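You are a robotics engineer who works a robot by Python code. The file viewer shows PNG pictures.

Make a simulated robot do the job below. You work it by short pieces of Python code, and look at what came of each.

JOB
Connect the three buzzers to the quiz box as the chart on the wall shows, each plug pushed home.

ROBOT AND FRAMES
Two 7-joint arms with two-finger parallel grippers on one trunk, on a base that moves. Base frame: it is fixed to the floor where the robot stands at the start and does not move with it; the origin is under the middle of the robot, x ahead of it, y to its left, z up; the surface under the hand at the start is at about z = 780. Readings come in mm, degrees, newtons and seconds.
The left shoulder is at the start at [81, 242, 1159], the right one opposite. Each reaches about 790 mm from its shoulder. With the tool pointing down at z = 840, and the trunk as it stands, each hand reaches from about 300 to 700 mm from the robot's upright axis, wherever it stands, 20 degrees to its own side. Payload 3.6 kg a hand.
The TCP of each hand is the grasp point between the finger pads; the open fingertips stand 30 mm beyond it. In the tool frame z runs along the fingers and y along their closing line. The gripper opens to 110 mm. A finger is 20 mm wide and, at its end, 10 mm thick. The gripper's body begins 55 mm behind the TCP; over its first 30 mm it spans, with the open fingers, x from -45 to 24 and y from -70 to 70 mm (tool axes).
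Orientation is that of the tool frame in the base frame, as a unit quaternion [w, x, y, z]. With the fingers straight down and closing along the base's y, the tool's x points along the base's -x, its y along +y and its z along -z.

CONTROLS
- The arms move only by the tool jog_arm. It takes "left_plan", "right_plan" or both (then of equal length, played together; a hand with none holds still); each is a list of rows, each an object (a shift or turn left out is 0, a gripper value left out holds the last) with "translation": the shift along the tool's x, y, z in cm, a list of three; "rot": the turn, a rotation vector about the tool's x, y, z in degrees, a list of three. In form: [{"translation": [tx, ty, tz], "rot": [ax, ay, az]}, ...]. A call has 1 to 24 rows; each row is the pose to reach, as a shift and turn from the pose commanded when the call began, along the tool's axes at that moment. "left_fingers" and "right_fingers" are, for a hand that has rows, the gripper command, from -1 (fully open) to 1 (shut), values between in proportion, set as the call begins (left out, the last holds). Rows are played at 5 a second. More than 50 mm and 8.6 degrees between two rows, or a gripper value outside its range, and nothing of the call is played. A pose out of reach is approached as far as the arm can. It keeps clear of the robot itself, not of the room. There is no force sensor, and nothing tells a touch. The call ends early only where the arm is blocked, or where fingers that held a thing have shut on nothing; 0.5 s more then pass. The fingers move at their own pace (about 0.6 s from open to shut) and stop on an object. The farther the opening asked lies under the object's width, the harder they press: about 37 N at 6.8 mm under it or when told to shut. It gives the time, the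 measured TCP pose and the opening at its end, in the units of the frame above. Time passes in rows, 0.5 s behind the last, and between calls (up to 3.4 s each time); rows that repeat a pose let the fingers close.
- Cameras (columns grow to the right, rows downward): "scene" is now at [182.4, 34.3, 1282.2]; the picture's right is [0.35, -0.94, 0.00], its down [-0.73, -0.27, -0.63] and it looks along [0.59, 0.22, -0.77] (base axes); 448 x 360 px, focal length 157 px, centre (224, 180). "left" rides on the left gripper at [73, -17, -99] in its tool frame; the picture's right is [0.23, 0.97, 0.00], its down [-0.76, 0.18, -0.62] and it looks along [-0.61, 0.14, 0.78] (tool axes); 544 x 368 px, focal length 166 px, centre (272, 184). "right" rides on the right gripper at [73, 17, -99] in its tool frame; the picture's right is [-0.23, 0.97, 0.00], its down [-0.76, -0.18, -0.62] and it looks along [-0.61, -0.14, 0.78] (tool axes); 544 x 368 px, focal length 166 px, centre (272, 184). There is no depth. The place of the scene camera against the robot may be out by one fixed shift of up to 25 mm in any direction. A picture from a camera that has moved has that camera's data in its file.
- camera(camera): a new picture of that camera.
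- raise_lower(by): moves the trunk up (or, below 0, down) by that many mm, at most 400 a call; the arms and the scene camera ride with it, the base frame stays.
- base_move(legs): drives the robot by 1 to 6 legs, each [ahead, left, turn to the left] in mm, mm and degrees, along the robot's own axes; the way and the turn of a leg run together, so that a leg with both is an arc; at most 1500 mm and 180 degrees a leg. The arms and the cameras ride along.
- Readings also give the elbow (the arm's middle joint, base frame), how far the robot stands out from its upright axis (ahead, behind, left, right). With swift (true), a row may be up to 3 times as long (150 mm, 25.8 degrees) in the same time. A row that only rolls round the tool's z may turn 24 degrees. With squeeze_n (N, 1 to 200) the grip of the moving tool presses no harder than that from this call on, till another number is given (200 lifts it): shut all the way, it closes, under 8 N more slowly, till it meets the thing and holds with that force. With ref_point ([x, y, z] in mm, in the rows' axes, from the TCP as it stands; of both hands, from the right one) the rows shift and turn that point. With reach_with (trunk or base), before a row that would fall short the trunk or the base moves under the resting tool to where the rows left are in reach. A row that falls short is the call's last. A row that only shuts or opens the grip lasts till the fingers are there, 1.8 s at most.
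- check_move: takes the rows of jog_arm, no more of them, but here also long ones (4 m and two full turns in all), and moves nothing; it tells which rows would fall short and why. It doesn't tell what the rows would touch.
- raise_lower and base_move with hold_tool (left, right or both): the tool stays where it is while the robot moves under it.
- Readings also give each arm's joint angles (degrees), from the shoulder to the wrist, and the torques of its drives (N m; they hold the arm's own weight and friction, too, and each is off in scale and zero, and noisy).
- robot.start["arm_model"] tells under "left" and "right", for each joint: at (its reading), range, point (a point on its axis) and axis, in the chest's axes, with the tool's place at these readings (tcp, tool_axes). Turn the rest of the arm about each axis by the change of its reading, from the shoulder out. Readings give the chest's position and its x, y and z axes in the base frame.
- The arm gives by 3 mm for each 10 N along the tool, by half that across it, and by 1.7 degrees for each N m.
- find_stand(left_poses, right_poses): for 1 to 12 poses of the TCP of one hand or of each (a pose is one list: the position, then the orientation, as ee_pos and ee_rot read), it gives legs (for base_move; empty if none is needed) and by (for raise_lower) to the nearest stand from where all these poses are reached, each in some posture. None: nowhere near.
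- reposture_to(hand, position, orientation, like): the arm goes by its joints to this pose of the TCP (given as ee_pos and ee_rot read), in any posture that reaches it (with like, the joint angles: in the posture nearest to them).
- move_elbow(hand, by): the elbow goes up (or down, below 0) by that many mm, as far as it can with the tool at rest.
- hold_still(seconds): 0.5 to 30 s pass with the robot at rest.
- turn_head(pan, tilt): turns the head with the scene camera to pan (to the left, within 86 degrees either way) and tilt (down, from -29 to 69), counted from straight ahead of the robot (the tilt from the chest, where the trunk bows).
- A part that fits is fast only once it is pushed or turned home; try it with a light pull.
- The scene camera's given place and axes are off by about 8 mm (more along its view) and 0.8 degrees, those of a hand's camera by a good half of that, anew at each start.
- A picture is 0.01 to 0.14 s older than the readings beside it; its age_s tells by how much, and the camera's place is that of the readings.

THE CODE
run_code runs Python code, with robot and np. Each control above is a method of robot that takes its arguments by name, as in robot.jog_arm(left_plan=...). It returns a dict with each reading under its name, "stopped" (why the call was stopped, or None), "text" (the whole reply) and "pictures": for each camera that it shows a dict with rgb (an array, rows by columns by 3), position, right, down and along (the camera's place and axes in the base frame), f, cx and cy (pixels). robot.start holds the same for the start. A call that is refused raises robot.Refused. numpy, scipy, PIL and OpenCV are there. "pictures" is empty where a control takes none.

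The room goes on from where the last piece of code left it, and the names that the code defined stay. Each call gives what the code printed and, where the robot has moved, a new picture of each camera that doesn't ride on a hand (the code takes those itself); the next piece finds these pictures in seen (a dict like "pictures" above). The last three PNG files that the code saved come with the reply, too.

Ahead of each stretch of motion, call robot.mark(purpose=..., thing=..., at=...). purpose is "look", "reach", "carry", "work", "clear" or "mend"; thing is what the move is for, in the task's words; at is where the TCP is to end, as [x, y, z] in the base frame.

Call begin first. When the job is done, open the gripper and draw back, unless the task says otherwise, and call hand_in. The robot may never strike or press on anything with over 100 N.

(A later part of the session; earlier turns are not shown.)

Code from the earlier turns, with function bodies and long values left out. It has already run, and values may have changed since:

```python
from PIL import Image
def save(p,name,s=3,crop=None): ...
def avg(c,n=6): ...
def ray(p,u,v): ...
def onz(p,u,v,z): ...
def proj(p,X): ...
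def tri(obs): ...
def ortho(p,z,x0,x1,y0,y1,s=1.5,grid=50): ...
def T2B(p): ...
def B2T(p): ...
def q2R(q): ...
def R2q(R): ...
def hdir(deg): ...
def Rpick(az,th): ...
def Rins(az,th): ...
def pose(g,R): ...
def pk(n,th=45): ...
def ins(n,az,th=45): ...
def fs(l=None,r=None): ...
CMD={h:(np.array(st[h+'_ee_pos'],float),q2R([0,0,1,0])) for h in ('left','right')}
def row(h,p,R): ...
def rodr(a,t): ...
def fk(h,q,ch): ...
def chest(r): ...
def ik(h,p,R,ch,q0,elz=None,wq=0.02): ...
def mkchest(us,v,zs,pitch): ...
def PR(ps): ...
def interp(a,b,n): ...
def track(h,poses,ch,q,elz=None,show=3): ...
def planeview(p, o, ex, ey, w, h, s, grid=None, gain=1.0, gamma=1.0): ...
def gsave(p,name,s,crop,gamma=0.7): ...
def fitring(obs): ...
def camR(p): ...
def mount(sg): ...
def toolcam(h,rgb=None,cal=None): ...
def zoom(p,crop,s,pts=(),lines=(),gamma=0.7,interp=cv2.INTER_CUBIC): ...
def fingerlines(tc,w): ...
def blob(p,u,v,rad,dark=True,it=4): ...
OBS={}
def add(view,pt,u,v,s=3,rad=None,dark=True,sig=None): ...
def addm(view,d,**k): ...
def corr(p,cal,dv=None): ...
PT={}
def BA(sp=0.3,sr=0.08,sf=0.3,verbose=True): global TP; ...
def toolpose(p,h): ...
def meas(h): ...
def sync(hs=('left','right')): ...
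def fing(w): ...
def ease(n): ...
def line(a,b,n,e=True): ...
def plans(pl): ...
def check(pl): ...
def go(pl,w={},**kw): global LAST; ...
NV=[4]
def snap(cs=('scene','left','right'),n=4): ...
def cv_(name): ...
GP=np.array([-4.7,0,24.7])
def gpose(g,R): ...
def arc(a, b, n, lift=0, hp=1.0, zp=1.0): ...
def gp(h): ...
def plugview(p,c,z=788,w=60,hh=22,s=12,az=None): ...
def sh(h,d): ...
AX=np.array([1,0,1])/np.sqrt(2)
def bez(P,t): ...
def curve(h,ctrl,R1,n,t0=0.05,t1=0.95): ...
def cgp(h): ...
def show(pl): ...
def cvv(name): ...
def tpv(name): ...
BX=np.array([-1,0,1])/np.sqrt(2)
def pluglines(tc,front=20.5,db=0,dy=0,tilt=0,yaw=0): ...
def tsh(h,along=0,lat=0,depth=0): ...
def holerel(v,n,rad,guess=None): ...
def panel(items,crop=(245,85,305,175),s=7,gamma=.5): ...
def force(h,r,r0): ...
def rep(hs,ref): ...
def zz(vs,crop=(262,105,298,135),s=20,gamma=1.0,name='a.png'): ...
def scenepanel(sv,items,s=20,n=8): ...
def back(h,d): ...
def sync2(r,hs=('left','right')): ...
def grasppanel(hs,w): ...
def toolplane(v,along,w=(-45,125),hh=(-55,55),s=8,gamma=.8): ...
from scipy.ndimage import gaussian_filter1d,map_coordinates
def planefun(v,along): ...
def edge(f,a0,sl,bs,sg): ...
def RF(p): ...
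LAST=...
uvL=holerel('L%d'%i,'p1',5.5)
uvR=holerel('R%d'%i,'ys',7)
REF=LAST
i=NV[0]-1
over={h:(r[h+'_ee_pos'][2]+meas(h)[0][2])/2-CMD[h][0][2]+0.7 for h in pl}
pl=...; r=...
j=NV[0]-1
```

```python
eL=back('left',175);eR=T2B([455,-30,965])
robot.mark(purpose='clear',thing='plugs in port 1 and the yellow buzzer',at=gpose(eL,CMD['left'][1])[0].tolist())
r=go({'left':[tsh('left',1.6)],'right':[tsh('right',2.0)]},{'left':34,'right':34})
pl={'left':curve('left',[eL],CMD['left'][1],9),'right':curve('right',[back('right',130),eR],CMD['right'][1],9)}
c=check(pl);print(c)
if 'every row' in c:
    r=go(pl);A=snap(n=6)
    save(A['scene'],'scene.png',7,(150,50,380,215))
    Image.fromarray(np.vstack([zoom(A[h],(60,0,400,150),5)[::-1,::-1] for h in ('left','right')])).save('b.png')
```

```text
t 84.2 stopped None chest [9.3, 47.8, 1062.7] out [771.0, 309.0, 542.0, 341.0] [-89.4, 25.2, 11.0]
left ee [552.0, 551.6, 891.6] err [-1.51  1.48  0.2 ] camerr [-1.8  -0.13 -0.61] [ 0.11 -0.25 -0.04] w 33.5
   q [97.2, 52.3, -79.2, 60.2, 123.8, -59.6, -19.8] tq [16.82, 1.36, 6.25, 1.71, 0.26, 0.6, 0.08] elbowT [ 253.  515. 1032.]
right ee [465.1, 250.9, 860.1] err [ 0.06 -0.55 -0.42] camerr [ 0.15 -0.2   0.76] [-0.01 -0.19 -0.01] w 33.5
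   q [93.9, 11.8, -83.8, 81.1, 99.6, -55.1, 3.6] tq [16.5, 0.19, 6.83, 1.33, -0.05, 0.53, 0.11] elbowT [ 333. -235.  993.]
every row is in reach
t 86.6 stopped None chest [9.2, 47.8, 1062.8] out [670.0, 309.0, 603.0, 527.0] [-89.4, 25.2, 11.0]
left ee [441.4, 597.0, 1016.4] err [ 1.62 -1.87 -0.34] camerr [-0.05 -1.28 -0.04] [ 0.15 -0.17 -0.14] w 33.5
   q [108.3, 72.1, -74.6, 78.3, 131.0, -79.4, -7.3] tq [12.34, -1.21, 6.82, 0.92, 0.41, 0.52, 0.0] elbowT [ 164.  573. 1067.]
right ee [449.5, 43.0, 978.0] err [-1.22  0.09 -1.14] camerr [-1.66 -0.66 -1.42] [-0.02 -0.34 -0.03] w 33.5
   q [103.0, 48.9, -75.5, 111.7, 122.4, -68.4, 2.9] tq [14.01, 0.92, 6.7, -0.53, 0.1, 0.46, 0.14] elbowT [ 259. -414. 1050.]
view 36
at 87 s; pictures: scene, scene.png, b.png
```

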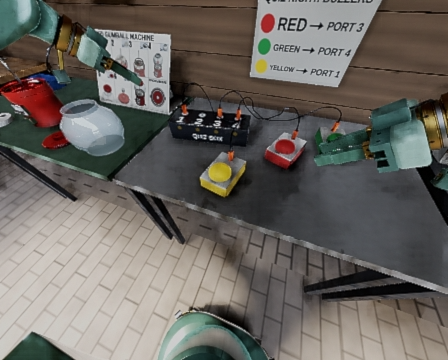

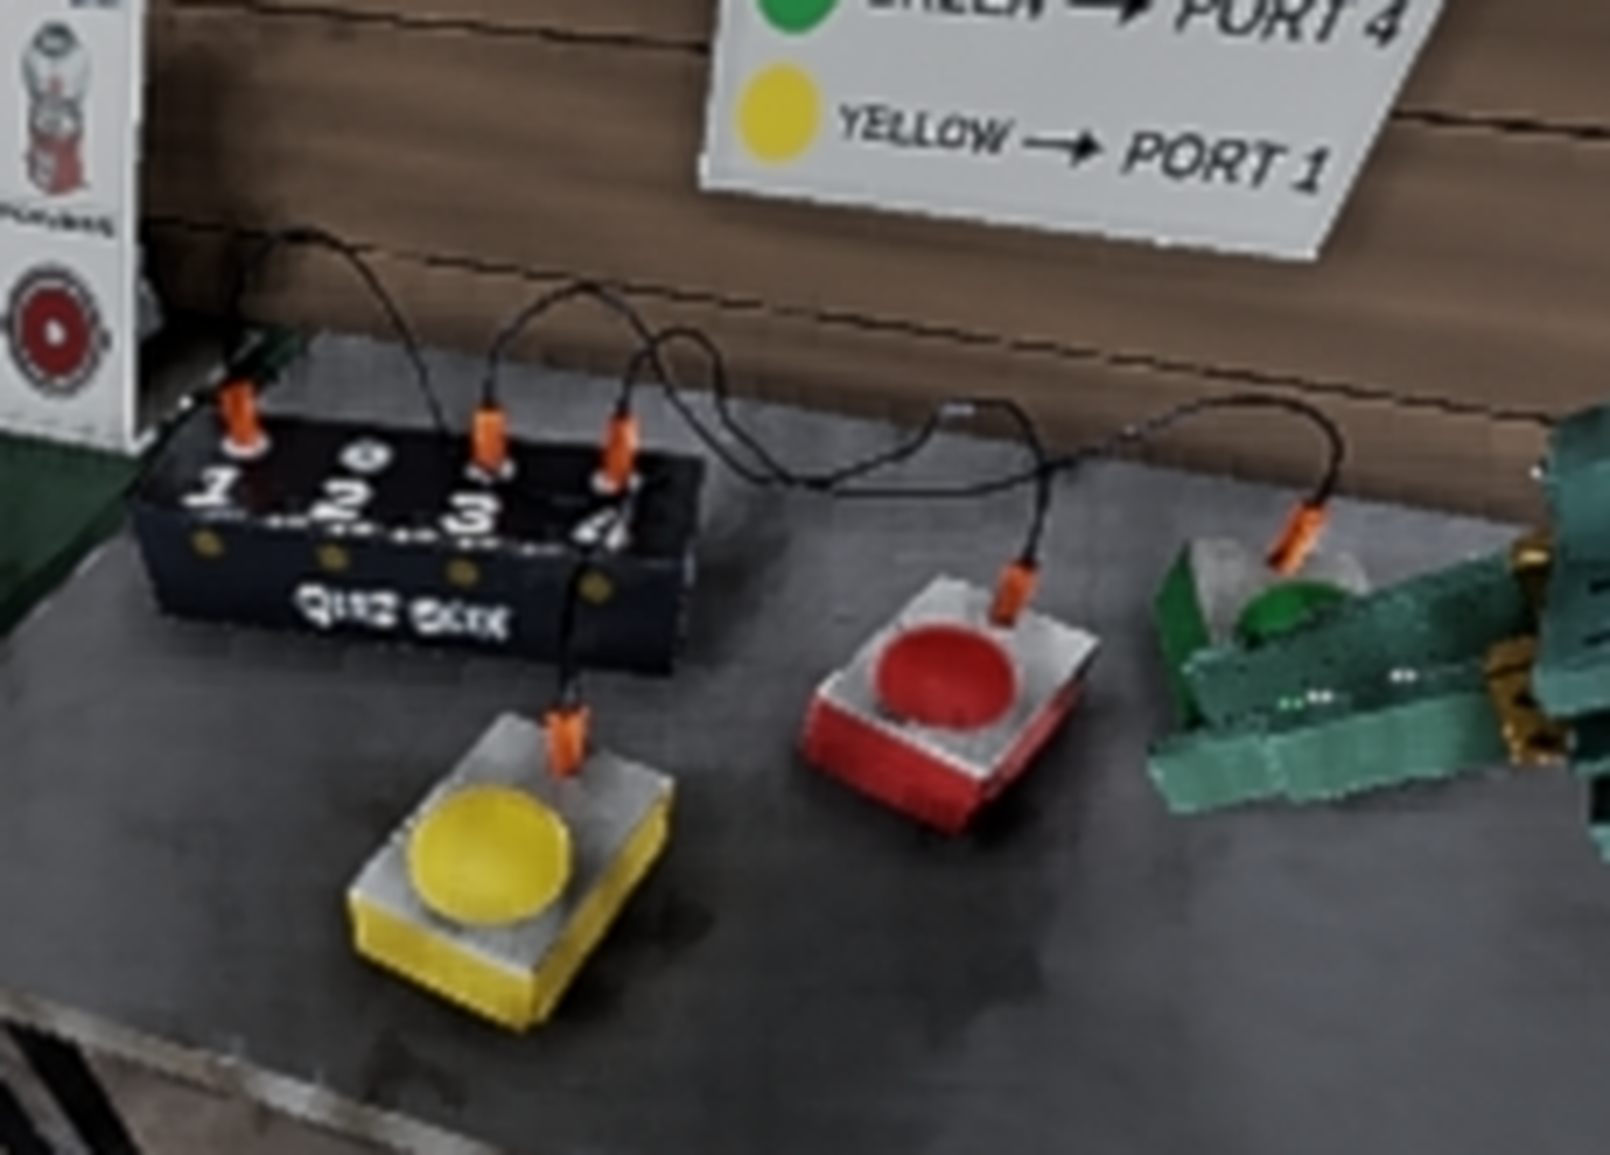

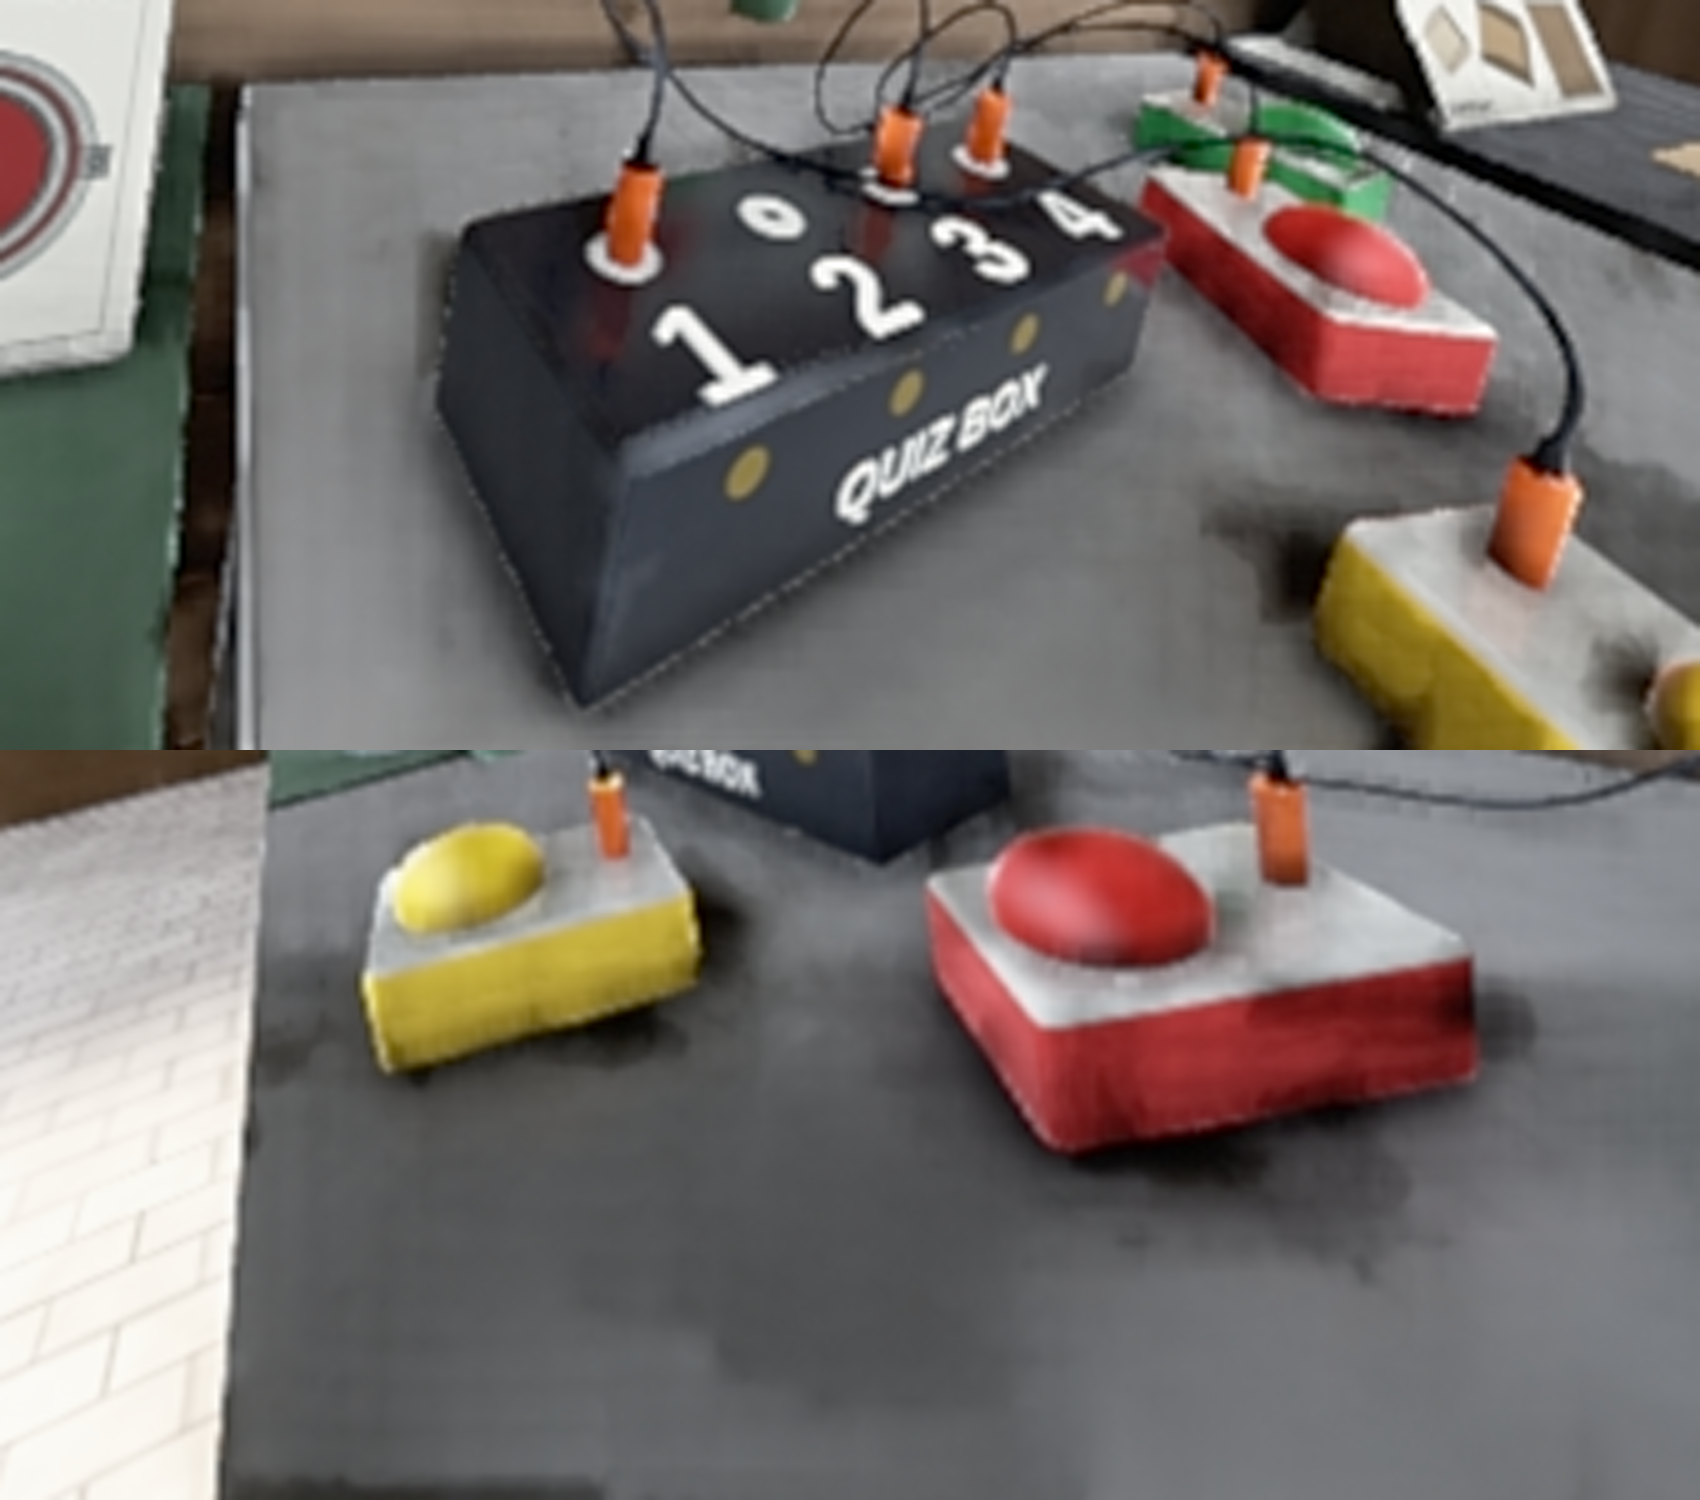

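Request:
hand_in()

```text
Handed in.
```

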